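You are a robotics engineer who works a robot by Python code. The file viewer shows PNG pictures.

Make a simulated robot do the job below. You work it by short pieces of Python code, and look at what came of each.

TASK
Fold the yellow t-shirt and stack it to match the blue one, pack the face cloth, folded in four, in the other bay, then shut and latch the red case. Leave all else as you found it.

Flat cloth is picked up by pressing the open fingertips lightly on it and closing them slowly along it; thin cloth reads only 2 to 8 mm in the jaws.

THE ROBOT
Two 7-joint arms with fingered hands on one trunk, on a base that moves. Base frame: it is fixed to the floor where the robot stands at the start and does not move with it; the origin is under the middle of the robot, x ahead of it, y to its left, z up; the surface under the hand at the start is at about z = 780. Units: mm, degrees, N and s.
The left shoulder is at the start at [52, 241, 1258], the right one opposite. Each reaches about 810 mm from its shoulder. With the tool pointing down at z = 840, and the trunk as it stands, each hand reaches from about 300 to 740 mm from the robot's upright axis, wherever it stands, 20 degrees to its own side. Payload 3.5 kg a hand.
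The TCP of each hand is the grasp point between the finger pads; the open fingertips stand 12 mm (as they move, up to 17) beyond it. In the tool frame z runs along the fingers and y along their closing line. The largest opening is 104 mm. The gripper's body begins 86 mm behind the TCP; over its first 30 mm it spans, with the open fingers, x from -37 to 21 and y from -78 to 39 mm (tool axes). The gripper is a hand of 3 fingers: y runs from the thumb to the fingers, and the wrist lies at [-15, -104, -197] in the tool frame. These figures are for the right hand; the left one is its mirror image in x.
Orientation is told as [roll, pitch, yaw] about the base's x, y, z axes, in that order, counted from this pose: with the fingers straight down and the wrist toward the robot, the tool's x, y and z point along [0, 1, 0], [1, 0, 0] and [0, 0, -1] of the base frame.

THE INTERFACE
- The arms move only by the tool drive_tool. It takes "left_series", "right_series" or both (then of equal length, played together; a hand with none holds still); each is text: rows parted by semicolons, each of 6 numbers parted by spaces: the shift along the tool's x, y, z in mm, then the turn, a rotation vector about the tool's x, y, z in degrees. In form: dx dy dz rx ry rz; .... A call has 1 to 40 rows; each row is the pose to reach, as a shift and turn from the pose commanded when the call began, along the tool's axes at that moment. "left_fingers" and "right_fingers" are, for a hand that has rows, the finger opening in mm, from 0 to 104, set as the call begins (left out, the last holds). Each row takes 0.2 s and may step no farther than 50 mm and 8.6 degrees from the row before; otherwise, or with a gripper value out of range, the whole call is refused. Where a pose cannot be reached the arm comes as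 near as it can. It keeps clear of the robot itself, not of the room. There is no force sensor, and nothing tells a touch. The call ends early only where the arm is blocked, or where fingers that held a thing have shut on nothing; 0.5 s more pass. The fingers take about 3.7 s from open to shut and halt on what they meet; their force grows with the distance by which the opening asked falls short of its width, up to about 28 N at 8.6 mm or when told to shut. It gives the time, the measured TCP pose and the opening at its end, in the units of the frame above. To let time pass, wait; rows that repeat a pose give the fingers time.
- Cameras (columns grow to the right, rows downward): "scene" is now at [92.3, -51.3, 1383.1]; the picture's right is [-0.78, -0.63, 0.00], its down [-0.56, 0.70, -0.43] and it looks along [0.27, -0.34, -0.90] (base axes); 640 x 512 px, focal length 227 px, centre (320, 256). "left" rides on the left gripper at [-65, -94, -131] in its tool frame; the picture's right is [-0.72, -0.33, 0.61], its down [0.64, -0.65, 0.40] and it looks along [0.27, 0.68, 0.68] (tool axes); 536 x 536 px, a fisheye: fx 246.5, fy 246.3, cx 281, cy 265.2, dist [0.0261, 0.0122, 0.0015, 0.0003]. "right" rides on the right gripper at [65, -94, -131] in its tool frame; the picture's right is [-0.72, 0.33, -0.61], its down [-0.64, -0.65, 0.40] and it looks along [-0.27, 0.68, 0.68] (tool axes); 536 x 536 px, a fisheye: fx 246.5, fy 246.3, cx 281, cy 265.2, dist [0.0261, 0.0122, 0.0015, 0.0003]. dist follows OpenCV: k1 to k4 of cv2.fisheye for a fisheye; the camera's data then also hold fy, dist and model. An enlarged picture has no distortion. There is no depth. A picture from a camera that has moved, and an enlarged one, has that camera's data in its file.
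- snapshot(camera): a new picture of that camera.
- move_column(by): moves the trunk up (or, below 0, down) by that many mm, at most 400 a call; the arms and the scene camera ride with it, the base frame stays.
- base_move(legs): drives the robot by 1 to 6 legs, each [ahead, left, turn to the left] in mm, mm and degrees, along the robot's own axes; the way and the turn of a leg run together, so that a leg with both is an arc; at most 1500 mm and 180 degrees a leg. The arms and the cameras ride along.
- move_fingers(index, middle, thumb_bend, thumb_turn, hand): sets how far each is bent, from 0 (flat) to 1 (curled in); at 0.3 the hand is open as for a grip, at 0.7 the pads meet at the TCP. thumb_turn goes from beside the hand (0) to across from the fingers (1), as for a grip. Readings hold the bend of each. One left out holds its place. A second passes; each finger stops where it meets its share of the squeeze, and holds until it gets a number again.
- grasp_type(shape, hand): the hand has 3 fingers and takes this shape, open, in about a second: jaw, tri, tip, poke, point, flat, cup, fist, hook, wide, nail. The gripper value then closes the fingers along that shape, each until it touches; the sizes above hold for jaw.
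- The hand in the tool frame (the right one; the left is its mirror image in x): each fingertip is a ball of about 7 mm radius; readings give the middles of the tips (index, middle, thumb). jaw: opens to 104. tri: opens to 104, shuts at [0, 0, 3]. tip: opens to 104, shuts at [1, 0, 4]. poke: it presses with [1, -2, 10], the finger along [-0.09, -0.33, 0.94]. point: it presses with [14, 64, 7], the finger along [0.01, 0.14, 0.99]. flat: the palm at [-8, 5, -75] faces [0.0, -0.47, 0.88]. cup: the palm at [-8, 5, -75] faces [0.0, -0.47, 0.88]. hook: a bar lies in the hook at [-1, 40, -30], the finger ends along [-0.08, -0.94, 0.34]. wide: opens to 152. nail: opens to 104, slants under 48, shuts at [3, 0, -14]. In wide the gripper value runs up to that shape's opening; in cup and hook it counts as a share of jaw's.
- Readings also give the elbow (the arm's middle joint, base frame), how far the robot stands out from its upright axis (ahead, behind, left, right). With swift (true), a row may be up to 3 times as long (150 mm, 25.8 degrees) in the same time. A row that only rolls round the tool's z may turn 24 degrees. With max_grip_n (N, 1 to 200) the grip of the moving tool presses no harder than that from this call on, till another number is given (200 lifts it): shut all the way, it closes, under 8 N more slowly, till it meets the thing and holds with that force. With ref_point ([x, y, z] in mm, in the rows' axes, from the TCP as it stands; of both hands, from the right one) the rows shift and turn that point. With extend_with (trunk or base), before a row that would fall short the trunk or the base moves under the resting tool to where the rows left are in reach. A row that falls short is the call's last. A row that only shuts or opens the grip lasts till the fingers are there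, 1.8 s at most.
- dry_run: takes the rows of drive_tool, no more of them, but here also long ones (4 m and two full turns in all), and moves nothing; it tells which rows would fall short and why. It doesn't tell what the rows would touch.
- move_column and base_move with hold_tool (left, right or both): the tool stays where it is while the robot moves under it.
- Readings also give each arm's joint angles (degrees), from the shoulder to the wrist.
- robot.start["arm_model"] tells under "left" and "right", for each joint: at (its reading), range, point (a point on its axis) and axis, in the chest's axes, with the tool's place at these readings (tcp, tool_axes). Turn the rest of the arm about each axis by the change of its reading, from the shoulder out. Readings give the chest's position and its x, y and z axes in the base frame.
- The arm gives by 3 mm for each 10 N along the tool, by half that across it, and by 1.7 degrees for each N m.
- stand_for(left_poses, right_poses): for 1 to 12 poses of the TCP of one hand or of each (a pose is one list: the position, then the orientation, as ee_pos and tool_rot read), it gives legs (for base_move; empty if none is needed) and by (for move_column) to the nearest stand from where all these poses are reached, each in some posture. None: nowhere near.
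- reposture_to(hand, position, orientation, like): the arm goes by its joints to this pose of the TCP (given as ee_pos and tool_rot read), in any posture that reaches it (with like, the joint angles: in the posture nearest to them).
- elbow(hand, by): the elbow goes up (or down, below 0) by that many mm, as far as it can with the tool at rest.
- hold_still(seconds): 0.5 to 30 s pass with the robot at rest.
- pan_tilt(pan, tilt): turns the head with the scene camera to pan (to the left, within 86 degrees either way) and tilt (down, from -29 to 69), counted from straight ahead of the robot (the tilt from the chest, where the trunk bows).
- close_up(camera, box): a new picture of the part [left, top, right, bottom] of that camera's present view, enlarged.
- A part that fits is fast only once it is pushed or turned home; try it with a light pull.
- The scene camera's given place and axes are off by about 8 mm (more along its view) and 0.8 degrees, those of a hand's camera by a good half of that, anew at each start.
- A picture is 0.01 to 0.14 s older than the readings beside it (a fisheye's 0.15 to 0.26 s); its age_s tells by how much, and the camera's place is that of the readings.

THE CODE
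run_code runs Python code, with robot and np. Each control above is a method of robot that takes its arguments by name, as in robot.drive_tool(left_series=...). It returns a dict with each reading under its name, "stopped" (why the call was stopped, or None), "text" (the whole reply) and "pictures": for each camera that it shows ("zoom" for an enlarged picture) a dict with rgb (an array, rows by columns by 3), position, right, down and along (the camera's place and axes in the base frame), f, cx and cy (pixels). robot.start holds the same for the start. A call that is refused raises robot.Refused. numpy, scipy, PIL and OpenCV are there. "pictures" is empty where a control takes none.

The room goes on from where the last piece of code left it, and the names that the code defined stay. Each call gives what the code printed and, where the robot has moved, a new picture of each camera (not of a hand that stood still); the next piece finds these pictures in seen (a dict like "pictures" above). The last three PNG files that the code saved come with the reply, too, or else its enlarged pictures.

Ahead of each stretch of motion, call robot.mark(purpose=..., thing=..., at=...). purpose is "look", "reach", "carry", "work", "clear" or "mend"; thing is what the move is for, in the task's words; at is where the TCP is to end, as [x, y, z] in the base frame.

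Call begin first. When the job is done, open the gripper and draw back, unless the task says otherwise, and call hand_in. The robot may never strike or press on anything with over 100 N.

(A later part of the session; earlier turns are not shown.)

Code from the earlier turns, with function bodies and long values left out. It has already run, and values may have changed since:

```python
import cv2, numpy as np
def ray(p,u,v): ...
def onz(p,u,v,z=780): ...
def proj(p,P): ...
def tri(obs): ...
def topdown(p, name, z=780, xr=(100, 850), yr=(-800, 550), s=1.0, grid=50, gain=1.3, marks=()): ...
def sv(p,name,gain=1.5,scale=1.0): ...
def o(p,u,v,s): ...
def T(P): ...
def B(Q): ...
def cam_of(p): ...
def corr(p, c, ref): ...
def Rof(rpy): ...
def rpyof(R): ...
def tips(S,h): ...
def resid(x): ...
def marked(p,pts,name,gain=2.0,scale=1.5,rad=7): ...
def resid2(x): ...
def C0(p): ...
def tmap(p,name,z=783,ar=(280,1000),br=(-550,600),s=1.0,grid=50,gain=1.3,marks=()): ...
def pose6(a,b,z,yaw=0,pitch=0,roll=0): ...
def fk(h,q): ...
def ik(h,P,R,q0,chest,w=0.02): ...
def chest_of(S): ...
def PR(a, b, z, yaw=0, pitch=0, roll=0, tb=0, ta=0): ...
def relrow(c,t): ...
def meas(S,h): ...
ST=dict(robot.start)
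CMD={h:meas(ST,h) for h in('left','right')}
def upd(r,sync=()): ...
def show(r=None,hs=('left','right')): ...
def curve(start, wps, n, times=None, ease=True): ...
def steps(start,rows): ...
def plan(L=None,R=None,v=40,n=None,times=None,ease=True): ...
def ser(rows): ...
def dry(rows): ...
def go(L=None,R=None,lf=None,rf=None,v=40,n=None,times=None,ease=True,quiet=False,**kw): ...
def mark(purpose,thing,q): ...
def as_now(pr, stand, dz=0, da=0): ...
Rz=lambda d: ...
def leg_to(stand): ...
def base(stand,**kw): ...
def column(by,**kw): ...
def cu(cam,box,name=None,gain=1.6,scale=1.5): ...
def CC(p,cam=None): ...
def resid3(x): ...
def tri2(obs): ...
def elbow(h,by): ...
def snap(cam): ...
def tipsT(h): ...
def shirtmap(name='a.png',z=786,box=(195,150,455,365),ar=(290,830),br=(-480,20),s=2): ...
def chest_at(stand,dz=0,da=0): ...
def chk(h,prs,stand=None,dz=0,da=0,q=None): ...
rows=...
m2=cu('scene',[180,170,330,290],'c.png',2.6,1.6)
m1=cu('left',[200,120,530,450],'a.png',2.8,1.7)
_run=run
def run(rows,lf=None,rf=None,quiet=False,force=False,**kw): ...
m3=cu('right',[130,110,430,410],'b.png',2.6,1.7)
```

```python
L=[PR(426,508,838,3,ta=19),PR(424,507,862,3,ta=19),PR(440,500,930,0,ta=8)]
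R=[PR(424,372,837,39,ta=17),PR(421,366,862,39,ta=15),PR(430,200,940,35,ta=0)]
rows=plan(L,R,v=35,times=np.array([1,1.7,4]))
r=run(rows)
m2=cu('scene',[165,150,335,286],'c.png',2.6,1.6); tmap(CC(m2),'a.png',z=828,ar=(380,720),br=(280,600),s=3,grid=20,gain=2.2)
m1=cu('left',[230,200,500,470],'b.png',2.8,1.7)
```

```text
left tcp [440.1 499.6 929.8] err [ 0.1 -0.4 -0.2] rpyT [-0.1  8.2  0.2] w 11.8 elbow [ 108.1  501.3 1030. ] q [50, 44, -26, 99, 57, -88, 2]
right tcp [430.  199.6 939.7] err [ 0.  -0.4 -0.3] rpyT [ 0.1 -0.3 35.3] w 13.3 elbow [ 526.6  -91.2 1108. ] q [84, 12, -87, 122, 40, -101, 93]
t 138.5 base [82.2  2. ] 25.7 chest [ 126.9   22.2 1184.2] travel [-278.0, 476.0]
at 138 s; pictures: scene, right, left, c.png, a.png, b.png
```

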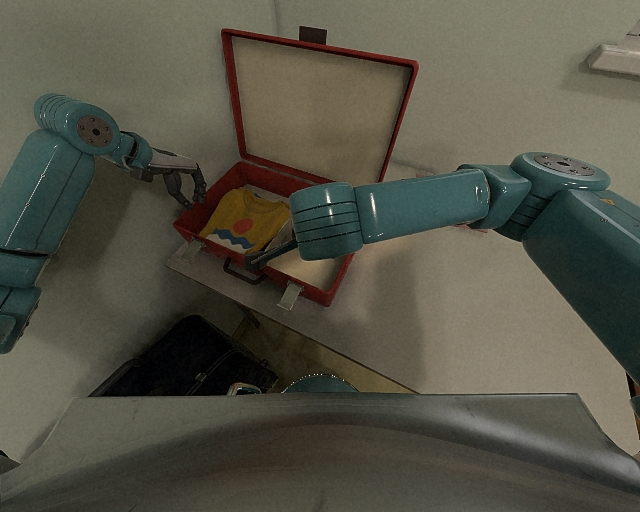

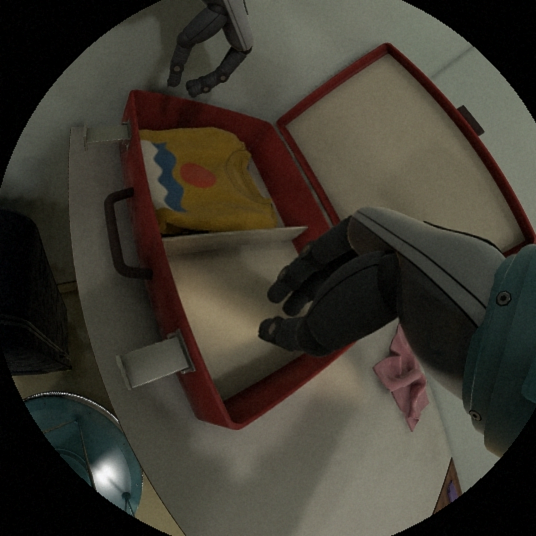

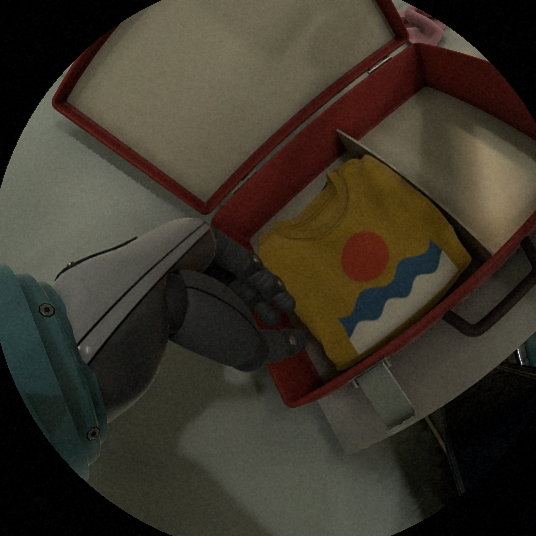

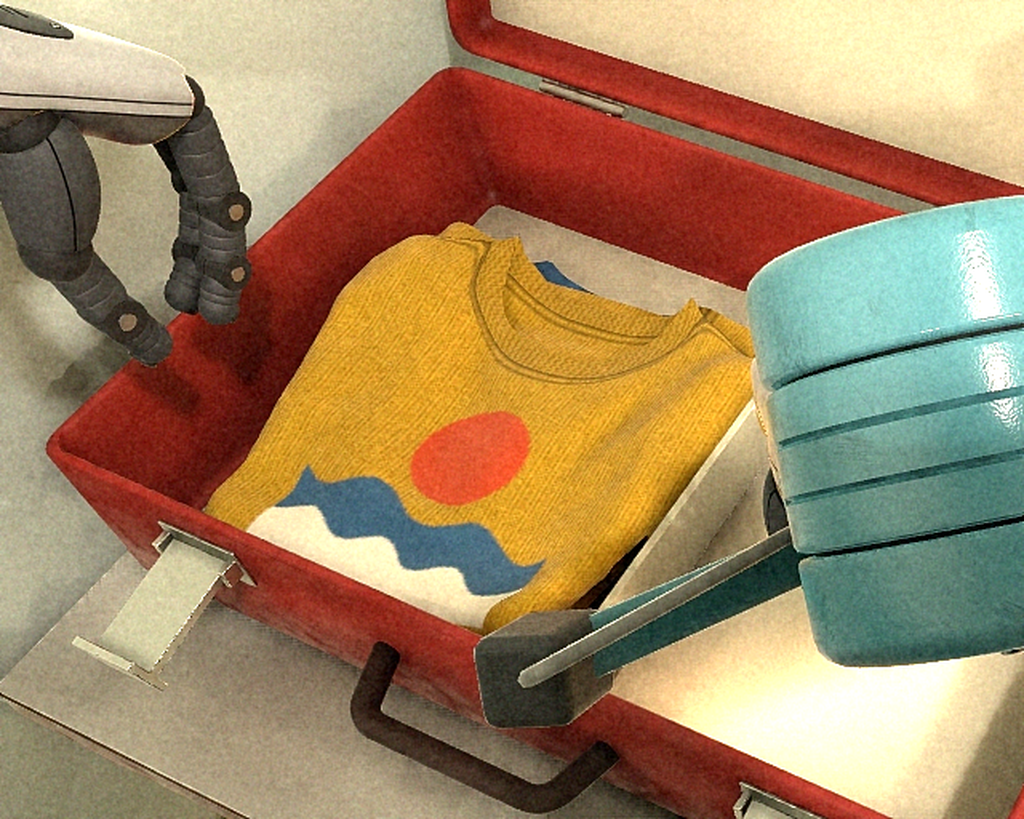

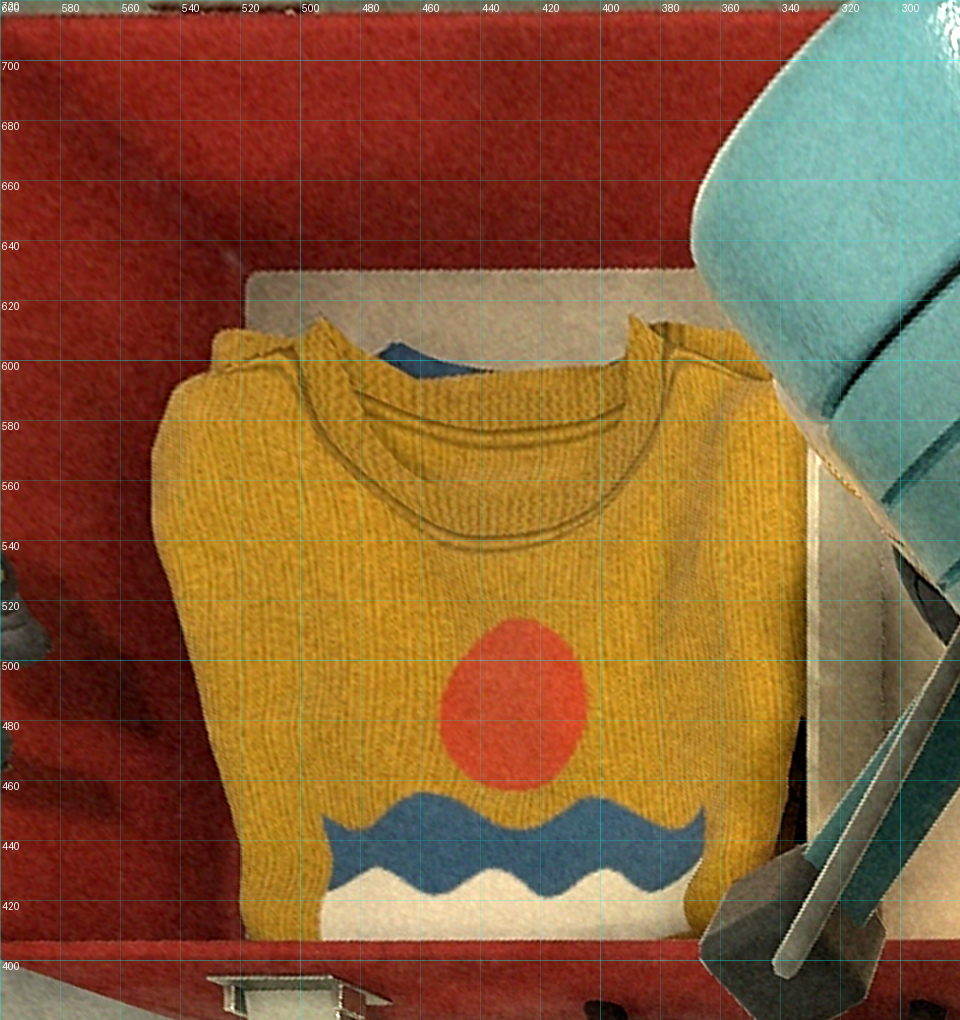

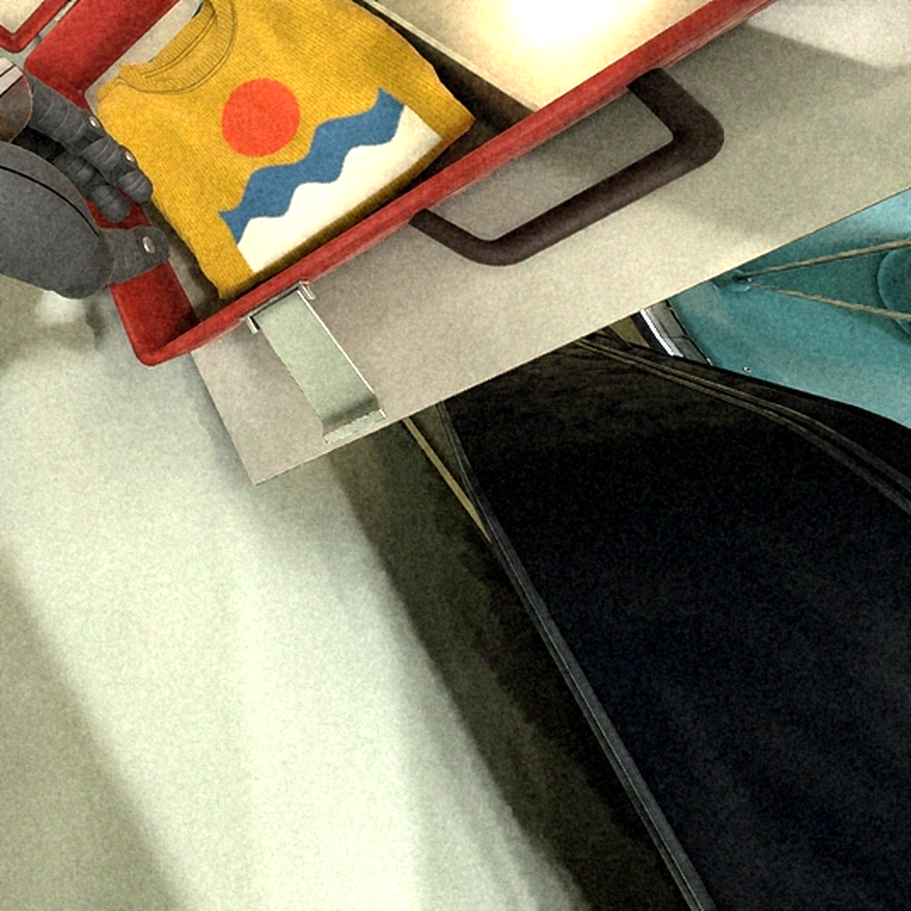

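```python
m1=cu('left',[240,125,490,385]); sv(m1,'b.png',2.8,2)
m3=cu('right',[125,105,305,265]); sv(m3,'c.png',2.6,2)
tmap(CC(m1),'a.png',z=828,ar=(370,700),br=(290,590),s=3.2,grid=20,gain=2.6)
```

```text
at 138 s; pictures: b.png, c.png, a.png
```

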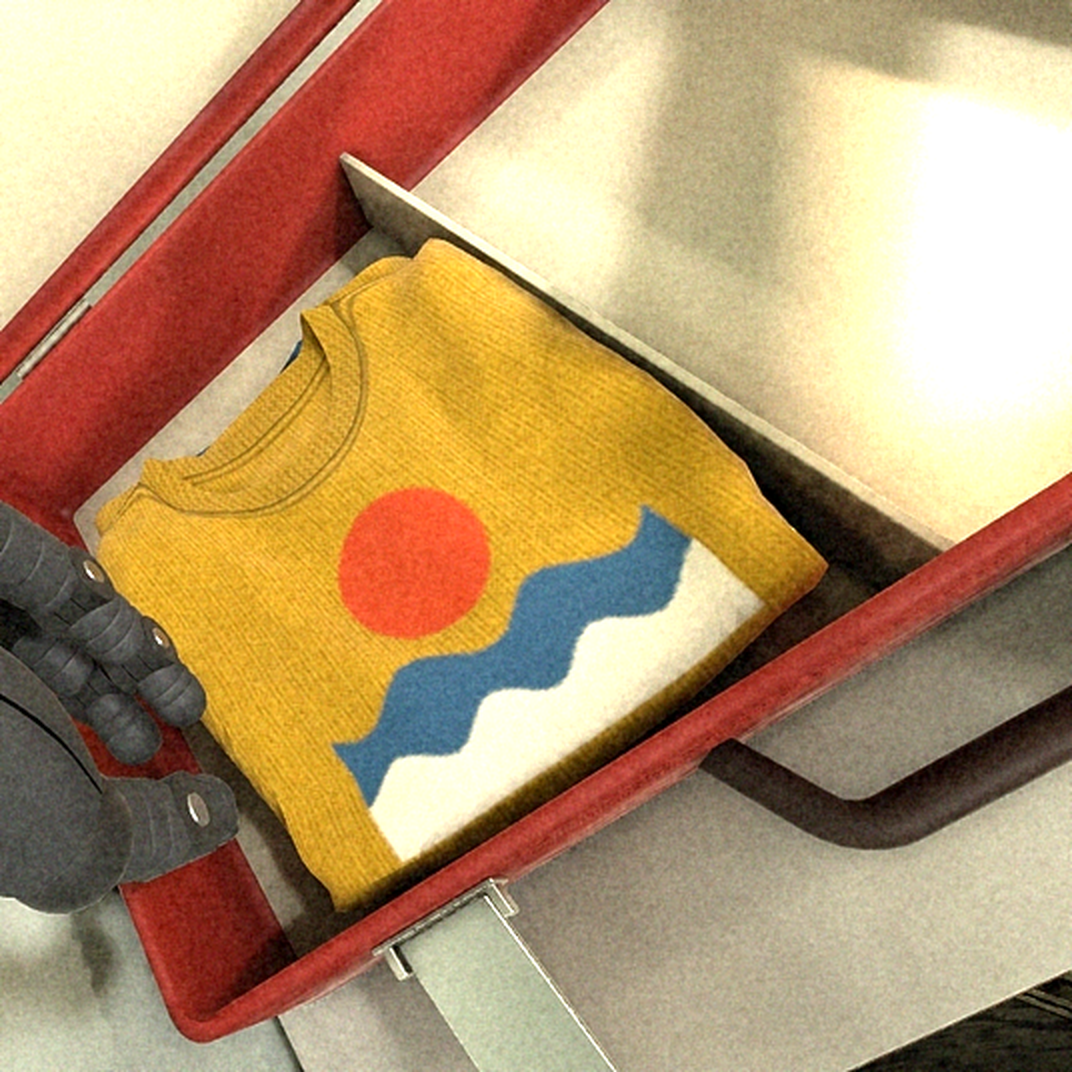

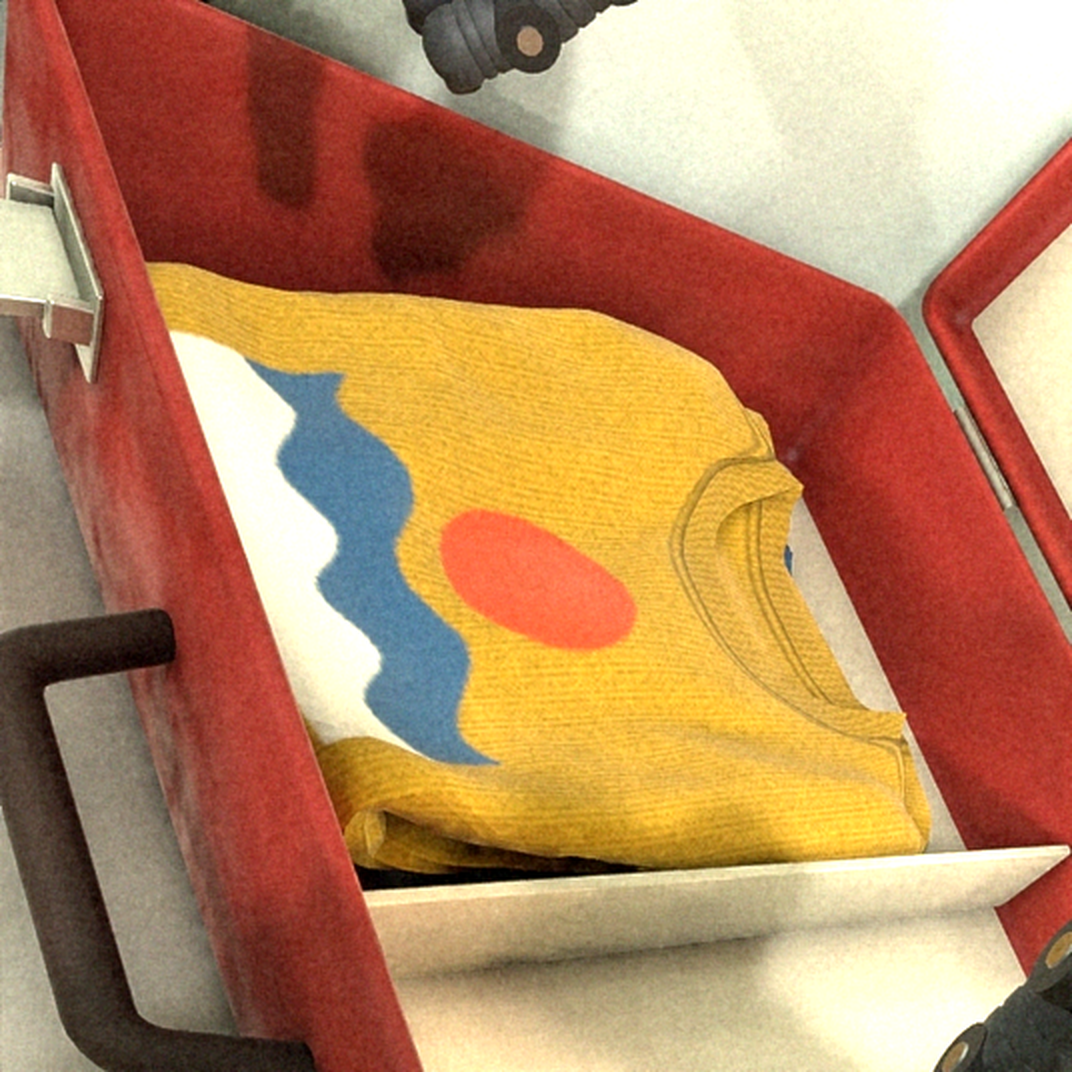

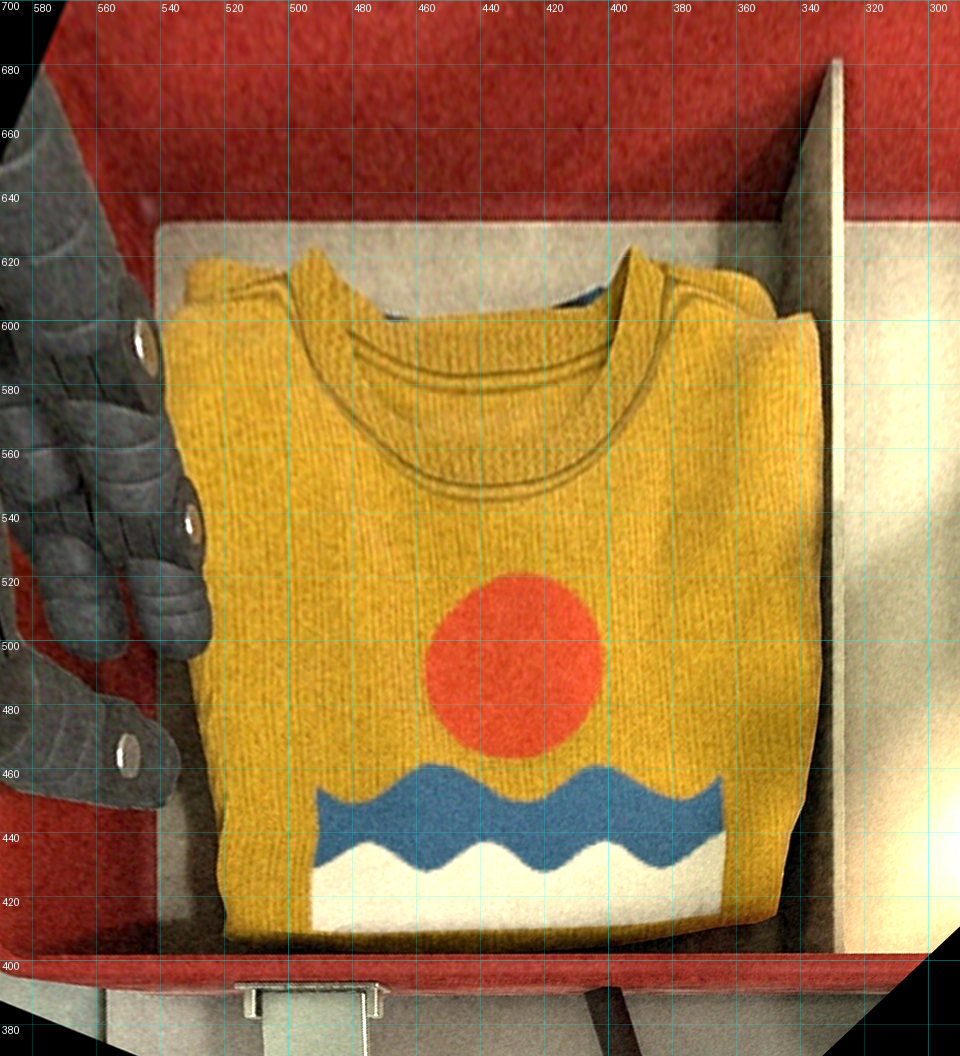

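```python
mark('work','folded yellow t-shirt: line it up with the blue one',(520,428,836))
rows=plan([PR(410,475,985,5,ta=0),PR(395,470,1010,8)],[PR(490,370,925,52),PR(520,428,868,58)],v=40)
r=run(rows,rf=100)
r=go(None,[PR(520,428,836,58)],n=4)
print(tipsT('right'),ST['right_gripper_width'])
m1=cu('left',[240,160,490,410],'b.png',2.8,1.7)
```

```text
Traceback (most recent call last):
  File "code71", line 4, in <module>
    r=run(rows,rf=100)
  File "code67", line 6, in run
    if 'fall short' in t and not force: raise RuntimeError(t)
                                        ^^^^^^^^^^^^^^^^^^^^^
RuntimeError: right hand would fall short: row 9 (row 9: joint 2 at its end (1 is at the shoulder); short by 8.0 mm and 0.0 degrees; the last pose is in reach with the trunk moved by -100.0 mm; with extend_with the robot looks for a place from which the rows are in reach)
left fingertips at the last pose, as now bent (base frame): [[526.0, 330.0, 1005.0], [528.0, 347.0, 1005.0], [498.0, 340.0, 1006.0]]
right fingertips at the last pose, as now bent (base frame): [[626.0, 276.0, 863.0], [638.0, 263.0, 863.0], [609.0, 252.0, 864.0]]
at 138 s; pictures: scene
```

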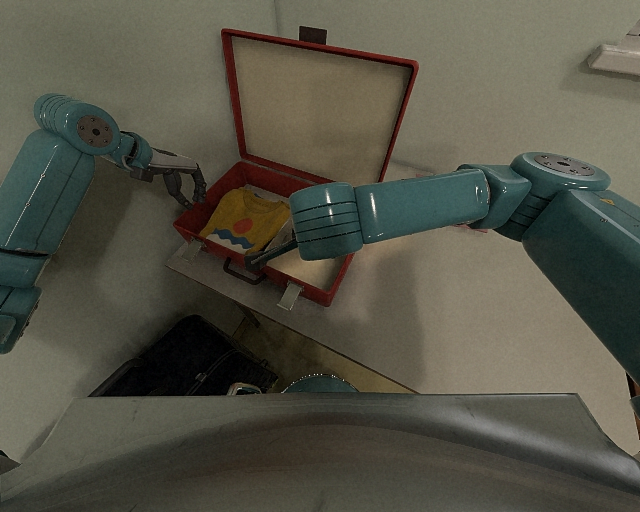

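```python
mark('work','folded yellow t-shirt: line it up with the blue one',(492,430,836))
rows=plan([PR(480,450,905,-25),PR(492,430,870,-35),PR(492,430,836,-35)],None,n=15)
r=run(rows,lf=90)
print(tipsT('left'))
m3=cu('right',[125,105,305,265],'c.png',2.6,1.7)
```

```text
left tcp [492.1 429.8 835.3] err [ 0.1 -0.2 -0.7] rpyT [ -0.2   0.2 -34.9] w 87.5 elbow [141.3 463.2 994. ] q [48, 33, -32, 82, 68, -73, -40]
t 141.8 base [82.2  2. ] 25.7 chest [ 127.    22.6 1184.1] travel [-278.0, 476.0]
[[530.7 394.7 831.3]
 [540.8 409.1 830.9]
 [448.3 460.7 832.6]]
at 142 s; pictures: scene, left, c.png
```

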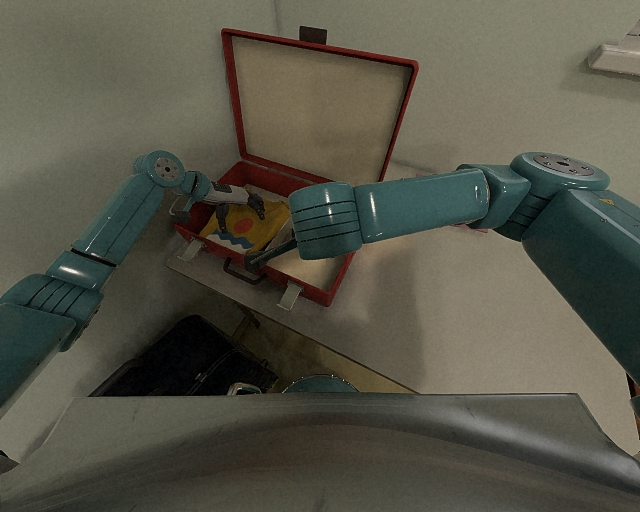

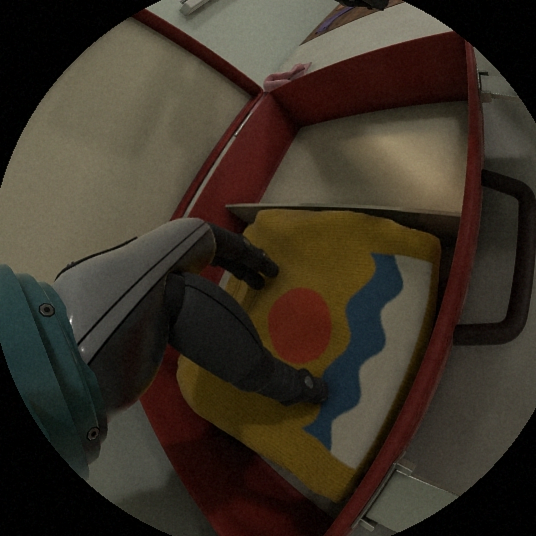

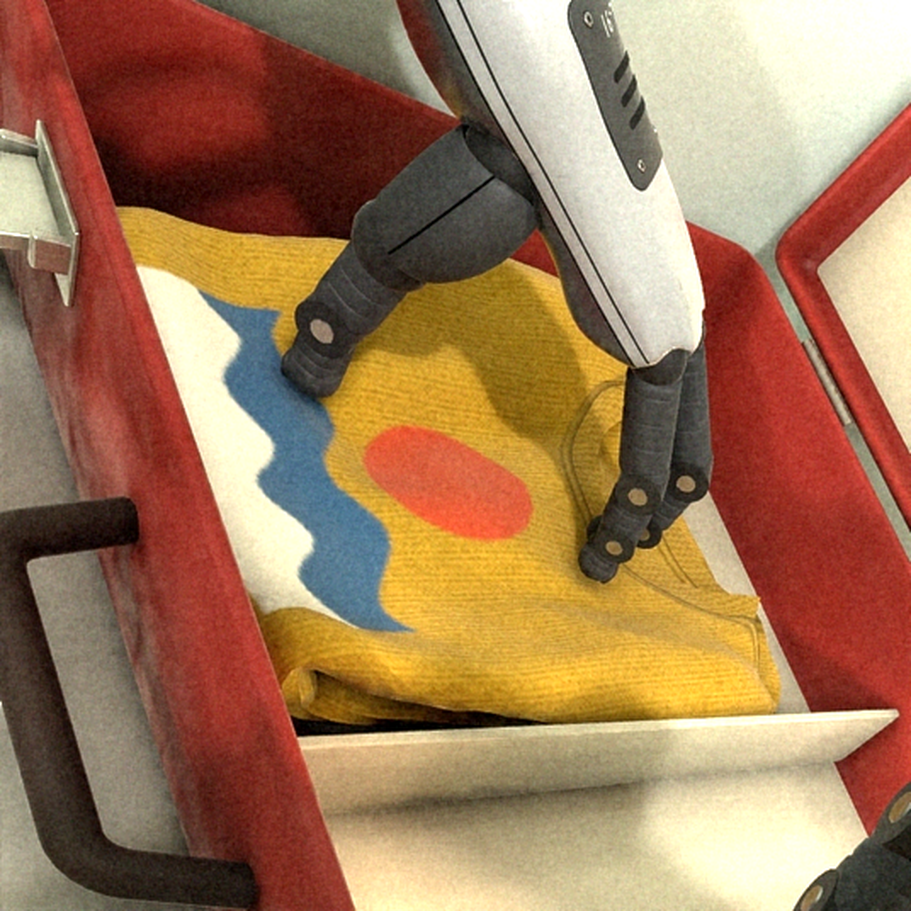

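```python
r=go([PR(492,430,824,-35)],None,n=3)
if T(meas(ST,'left')[0])[2]<824.6: r=go([PR(492,430,818,-35)],None,n=2)
print(tipsT('left'),ST['left_fingertips'])
m3=cu('right',[125,105,305,265],'c.png',2.6,1.7)
```

```text
left tcp [492.5 429.9 825.4] err [ 0.5 -0.1  1.4] rpyT [ -0.2  -0.1 -34.9] w 87.5 elbow [140.9 461.  990. ] q [47, 32, -32, 80, 68, -72, -41]
t 143.0 base [82.2  2. ] 25.7 chest [ 126.6   22.4 1184.2] travel [-278.0, 476.0]
[[531.1 394.8 821.7]
 [541.2 409.2 821.3]
 [450.1 461.  822.1]] [[-6.7, 51.7, 3.8], [10.9, 51.8, 4.2], [1.3, -52.6, 3.2]]
at 143 s; pictures: scene, left, c.png
```

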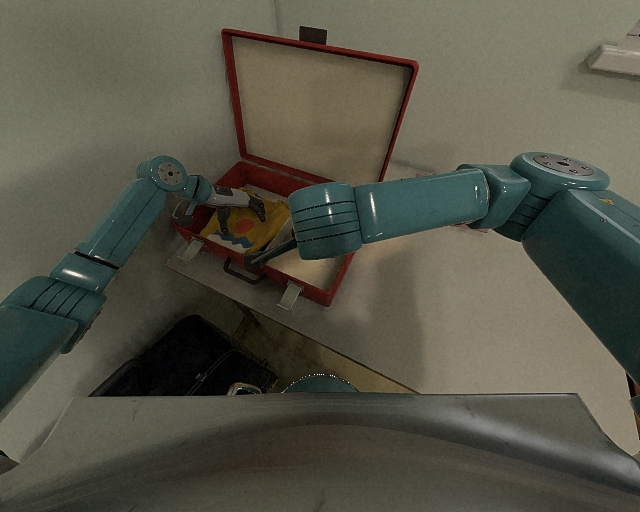

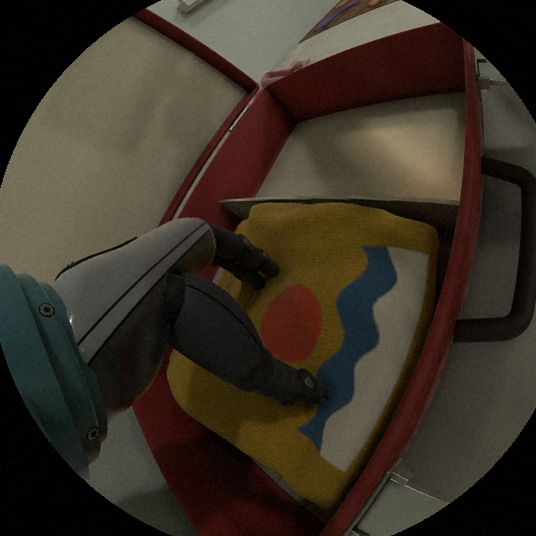

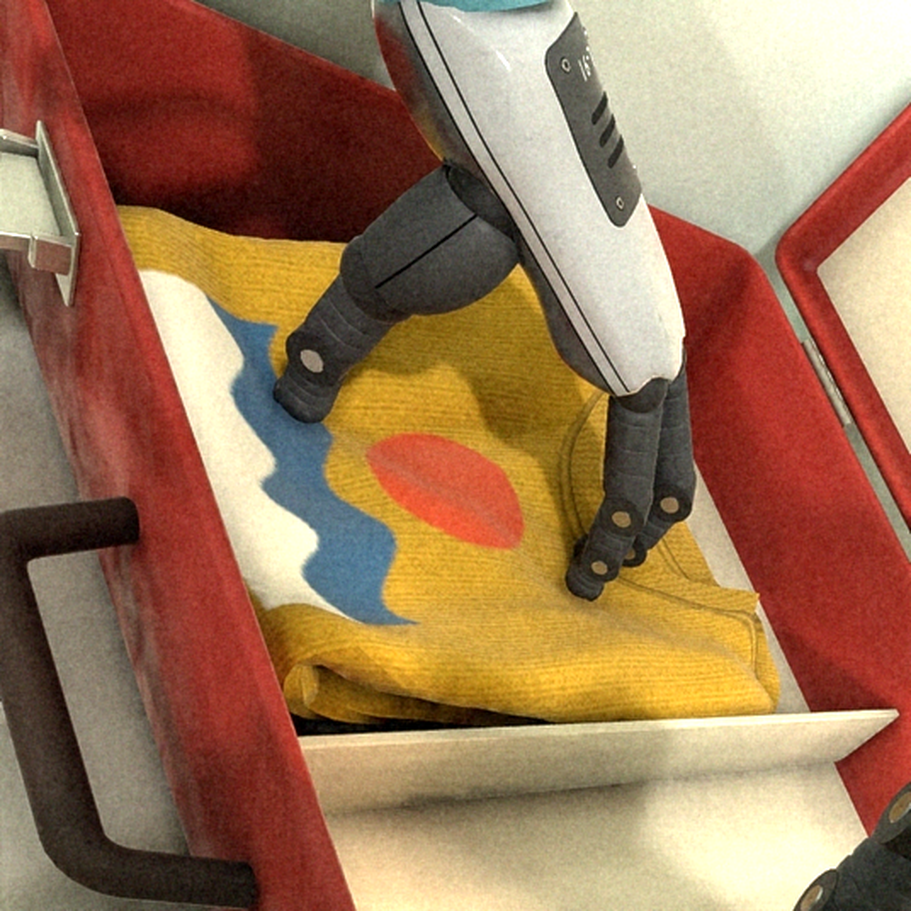

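```python
r=go([PR(506,440,825,-35)],None,n=5)
mark('clear','folded yellow t-shirt: lift off',(450,480,950))
r=go([PR(506,440,860,-35),PR(445,490,945,-5)],None,v=35,lf=60)
m1=cu('left',[240,125,500,385]); tmap(CC(m1),'a.png',z=826,ar=(370,700),br=(290,590),s=3.2,grid=20,gain=2.6)
m2=cu('scene',[165,150,335,286],'c.png',2.6,1.6)
m3=cu('right',[125,105,305,265],'b.png',2.6,1.7)
```

```text
left tcp [505.3 439.2 825.4] err [-0.7 -0.8  0.4] rpyT [ -0.3   0.  -35. ] w 86.6 elbow [155.  458.9 996. ] q [50, 31, -32, 75, 69, -72, -44]
t 145.7 base [82.2  2. ] 25.7 chest [ 126.7   22.3 1184.2] travel [-278.0, 476.0]
STOPPED stopped in row 4 (left hand): the held thing left the tool; the commanded pose is now the measured one | time_s: 146.8
left_ee_pos: [592.6, 304.1, 924.7]
left_tool_rot: [-0.2, 0.1, -33.3]
left_gripper_width: 51.9
left_shape: jaw
left_bend: [0.49, 0.49, 0.5, 1.0]
left_fingertips: [[-5.4, 33.4, 3.1], [11.5, 34.0, 3.6], [-0.5, -33.6, 3.3]]
left_joint angles: [50.5, 38.9, -27.3, 94.8, 62.6, -79.7, -14.1]
left_elbow: [261.0, 432.0, 1018.0]
right_ee_pos: [468.7, 69.7, 939.7]
right_tool_rot: [0.0, -0.1, 18.
left tcp [481.8 459.9 924.7] err [ 36.8 -30.1 -20.3] rpyT [ -0.2   0.1 -16.8] w 51.9 elbow [ 127.6  488.3 1018. ] q [50, 39, -27, 95, 63, -80, -14]
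t 146.8 base [82.2  2. ] 25.7 chest [ 126.6   22.7 1184.2] travel [-278.0, 476.0]
at 147 s; pictures: scene, left, a.png, c.png, b.png
```

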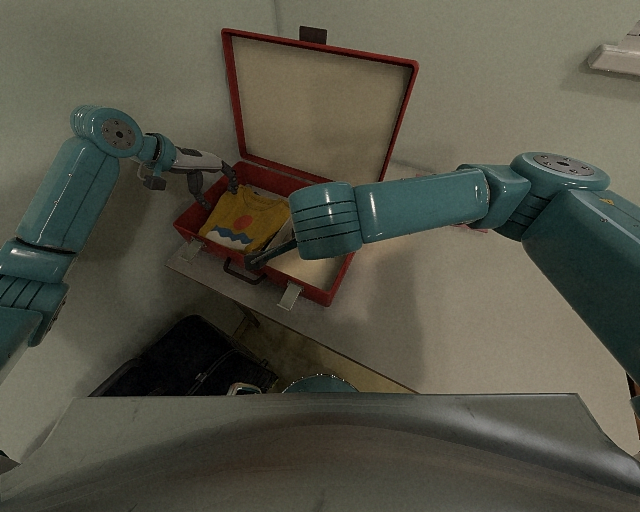

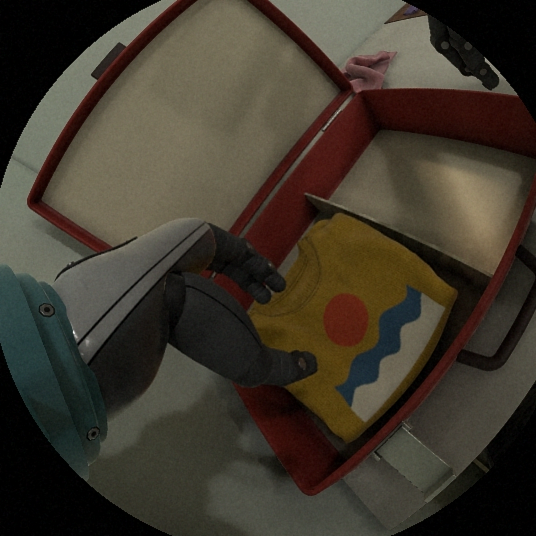

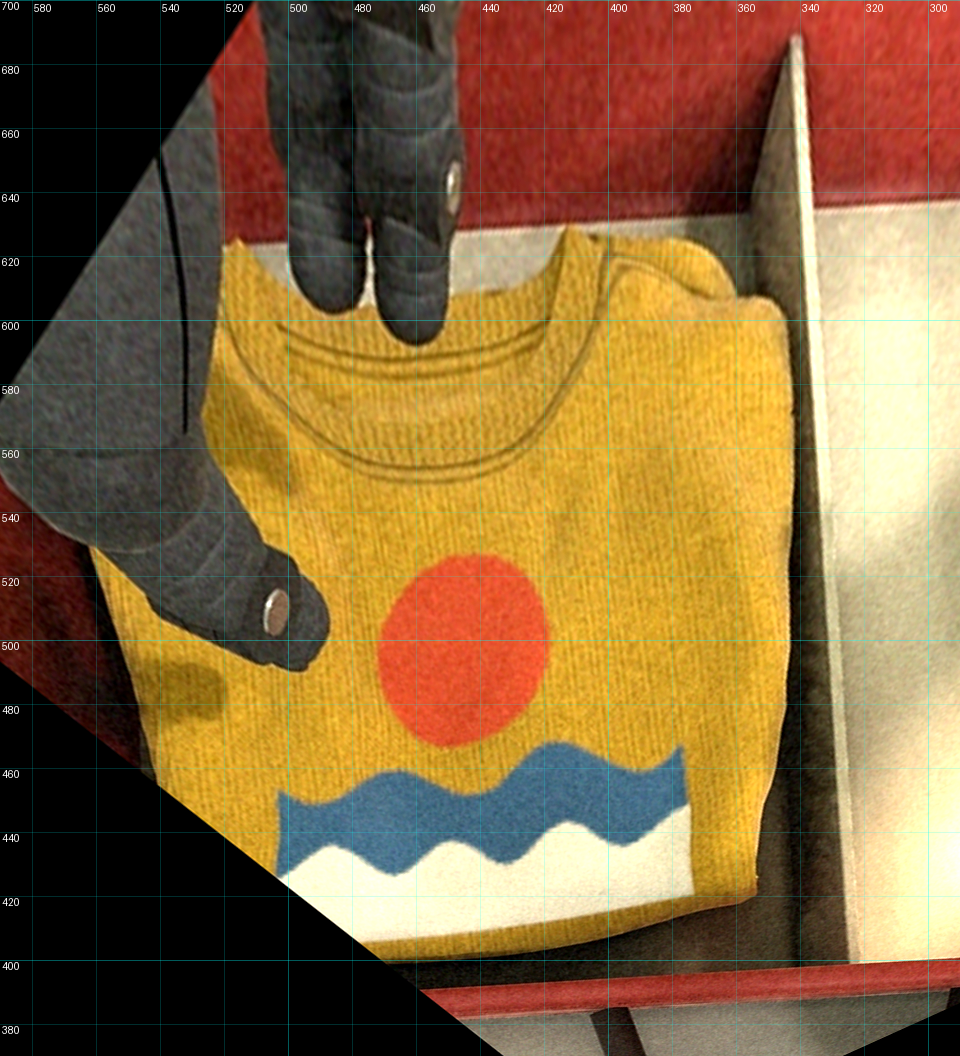

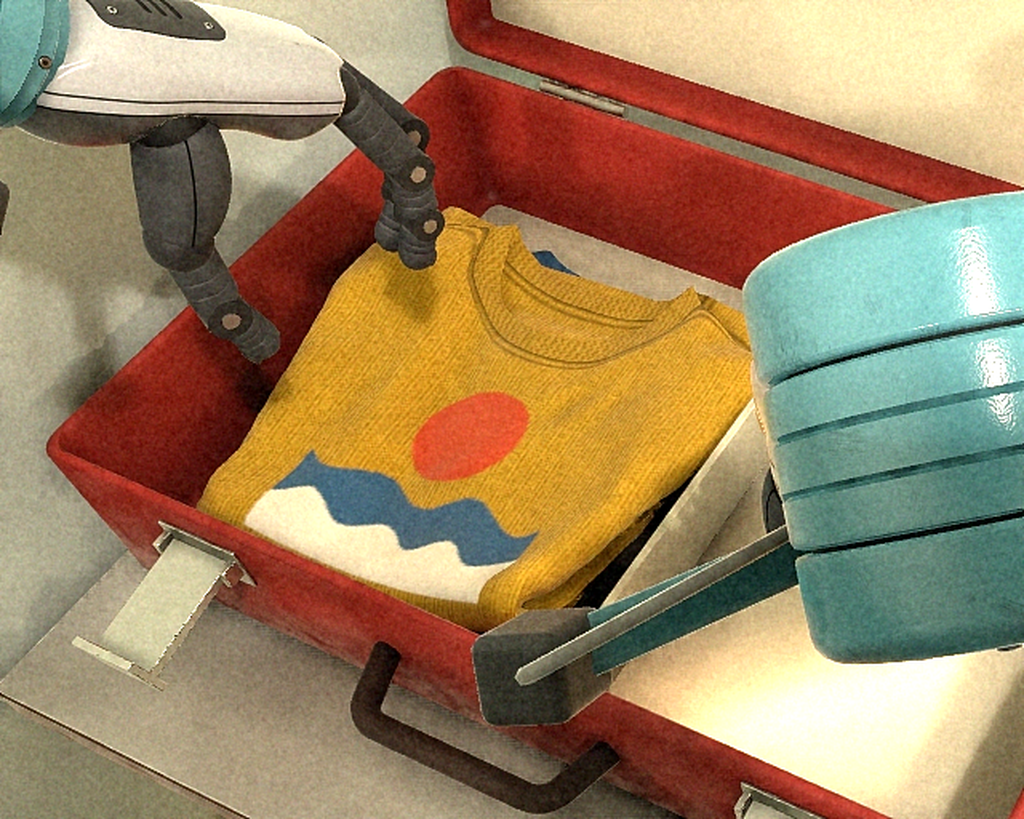

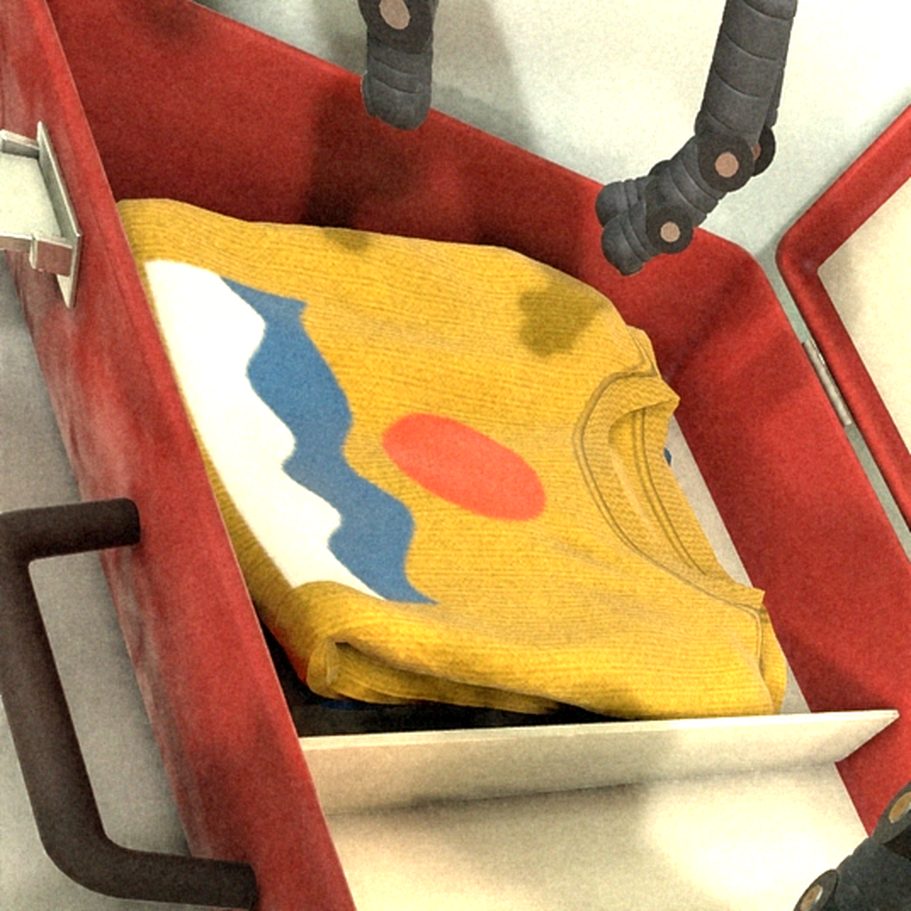

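```python
r=robot.hold_still(seconds=0.5); upd(r,('left',)); show(r,['left'])
m1=cu('left',[215,180,495,460]); tmap(CC(m1),'a.png',z=826,ar=(370,700),br=(290,590),s=3.2,grid=20,gain=2.6)
tmap(CC(m2),'b.png',z=826,ar=(370,700),br=(290,590),s=3.2,grid=20,gain=2.4)
fc=cu('scene',[400,150,520,246],'c.png',1.7,1.5)
```

```text
left tcp [482.1 459.7 924.8] err [0. 0. 0.] rpyT [ -0.3   0.1 -16.8] w 58.5 elbow [ 127.6  488.3 1018. ] q [50, 39, -27, 95, 63, -80, -14]
t 147.5 base [82.2  2. ] 25.7 chest [ 126.9   22.6 1184.1] travel [-278.0, 476.0]
at 147 s; pictures: scene, a.png, b.png, c.png
```

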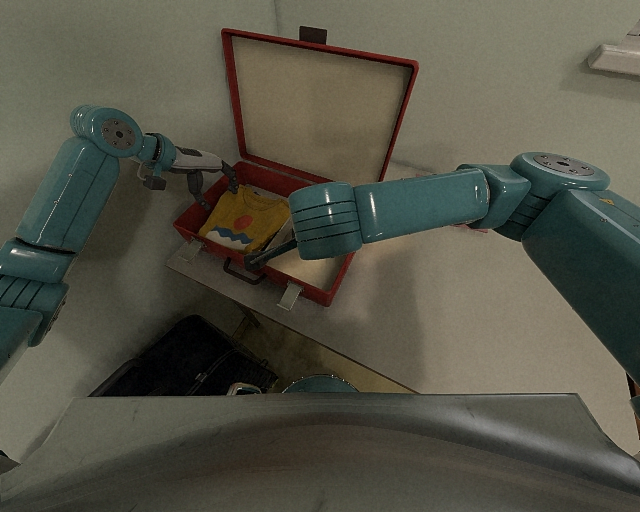

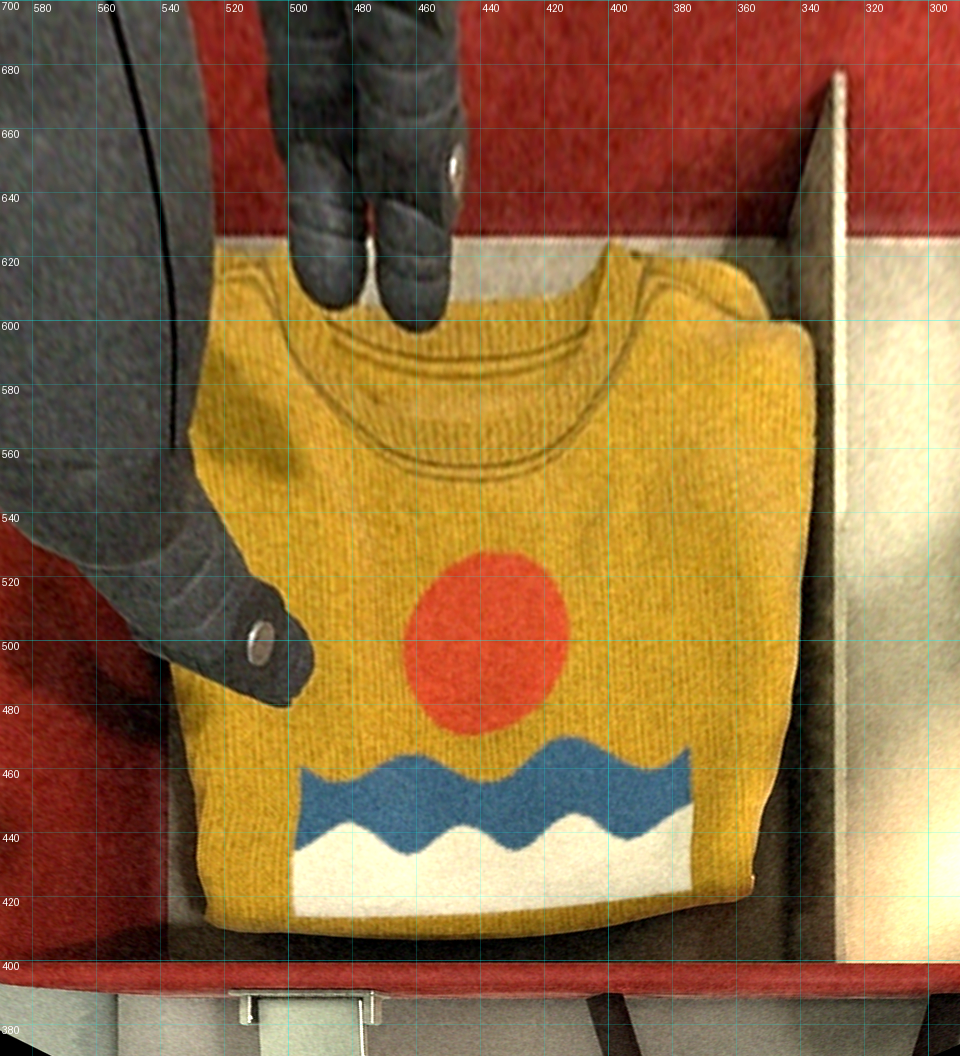

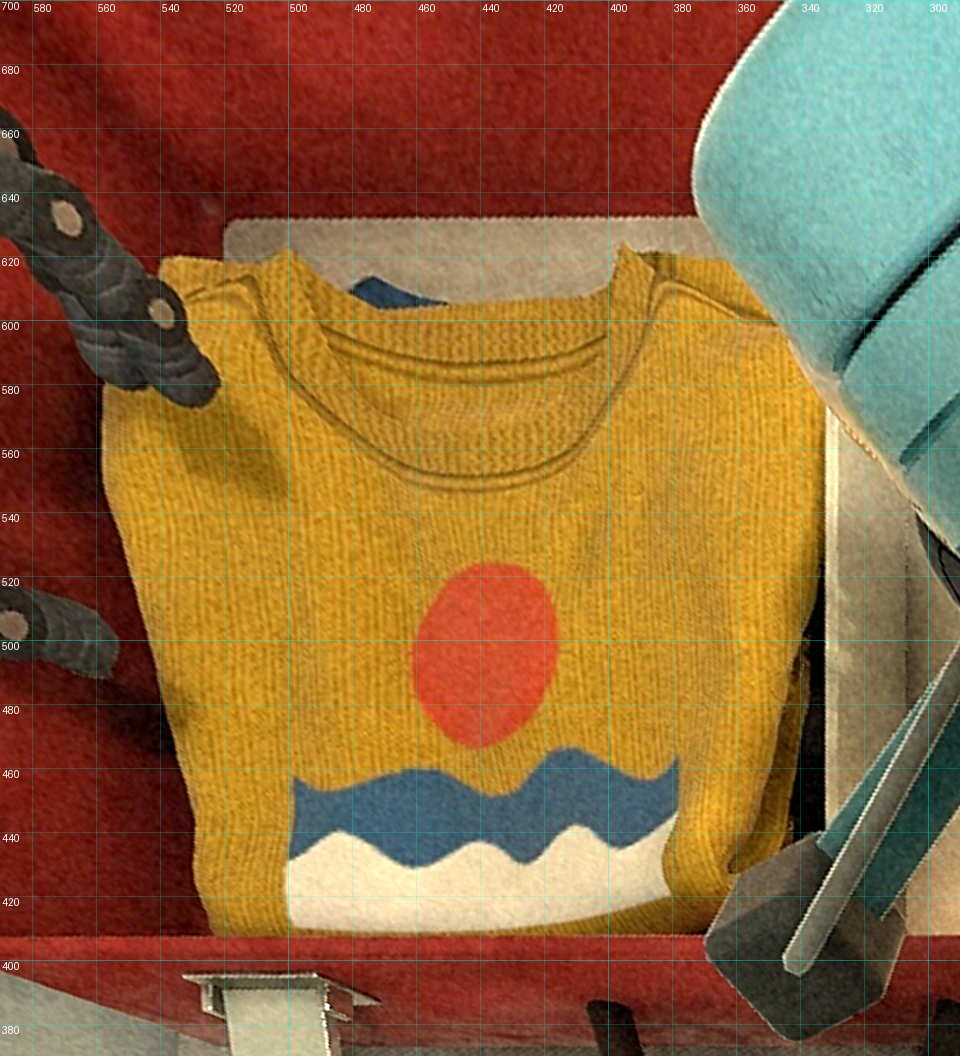

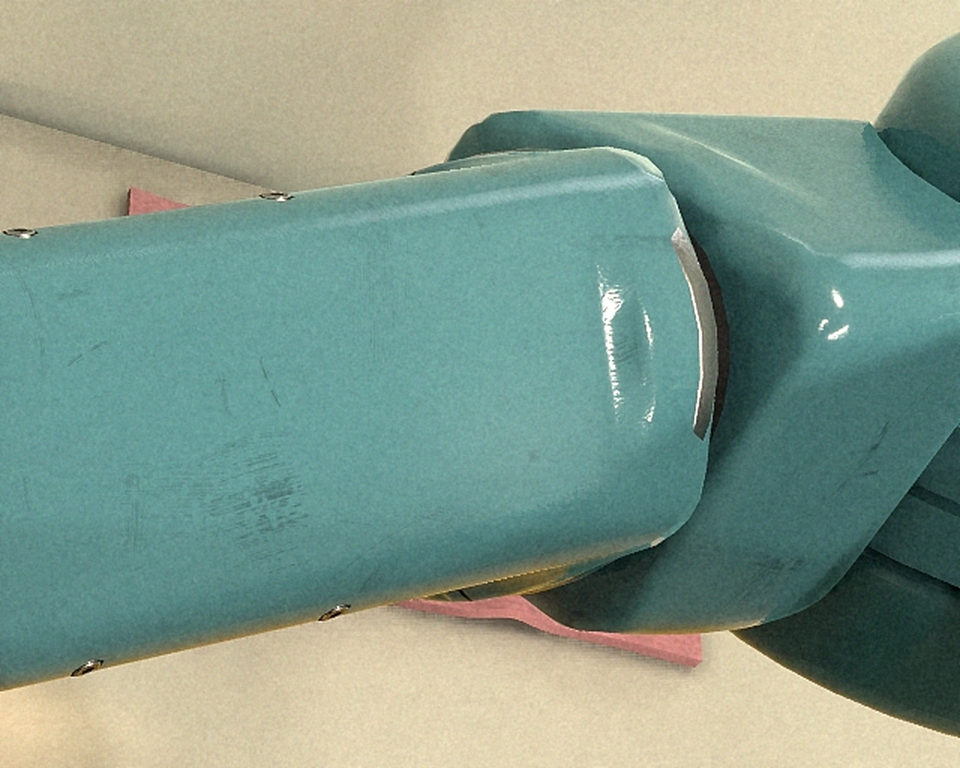

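```python
mark('clear','folded yellow t-shirt: draw back',(415,490,1000))
r=go([PR(415,492,1000,10)],None,v=35,lf=30)
m1=cu('left',[215,130,455,370]); tmap(CC(m1),'a.png',z=828,ar=(370,700),br=(290,590),s=3.2,grid=20,gain=2.6)
m2=cu('scene',[165,150,335,286]); tmap(CC(m2),'b.png',z=828,ar=(370,700),br=(290,590),s=3.2,grid=20,gain=2.4)
m3=cu('right',[125,105,305,265]); tmap(CC(m3),'c.png',z=828,ar=(370,700),br=(290,590),s=3.2,grid=20,gain=2.4)
print([T(CC(m)['position']) for m in (m1,m2,m3)])
```

```text
left tcp [ 415.3  491.8 1000.3] err [ 0.3 -0.2  0.3] rpyT [ 0.3 -0.3 10.1] w 29.2 elbow [  78.1  514.4 1042. ] q [48, 50, -18, 115, 56, -91, 19]
t 148.8 base [82.2  2. ] 25.7 chest [ 126.9   22.5 1184.2] travel [-278.0, 476.0]
[array([ 342.1,  408.4, 1132.3]), array([ 214.5,   67.5, 1317.1]), array([ 314.4,  197.1, 1068.4])]
at 149 s; pictures: scene, left, a.png, b.png, c.png
```

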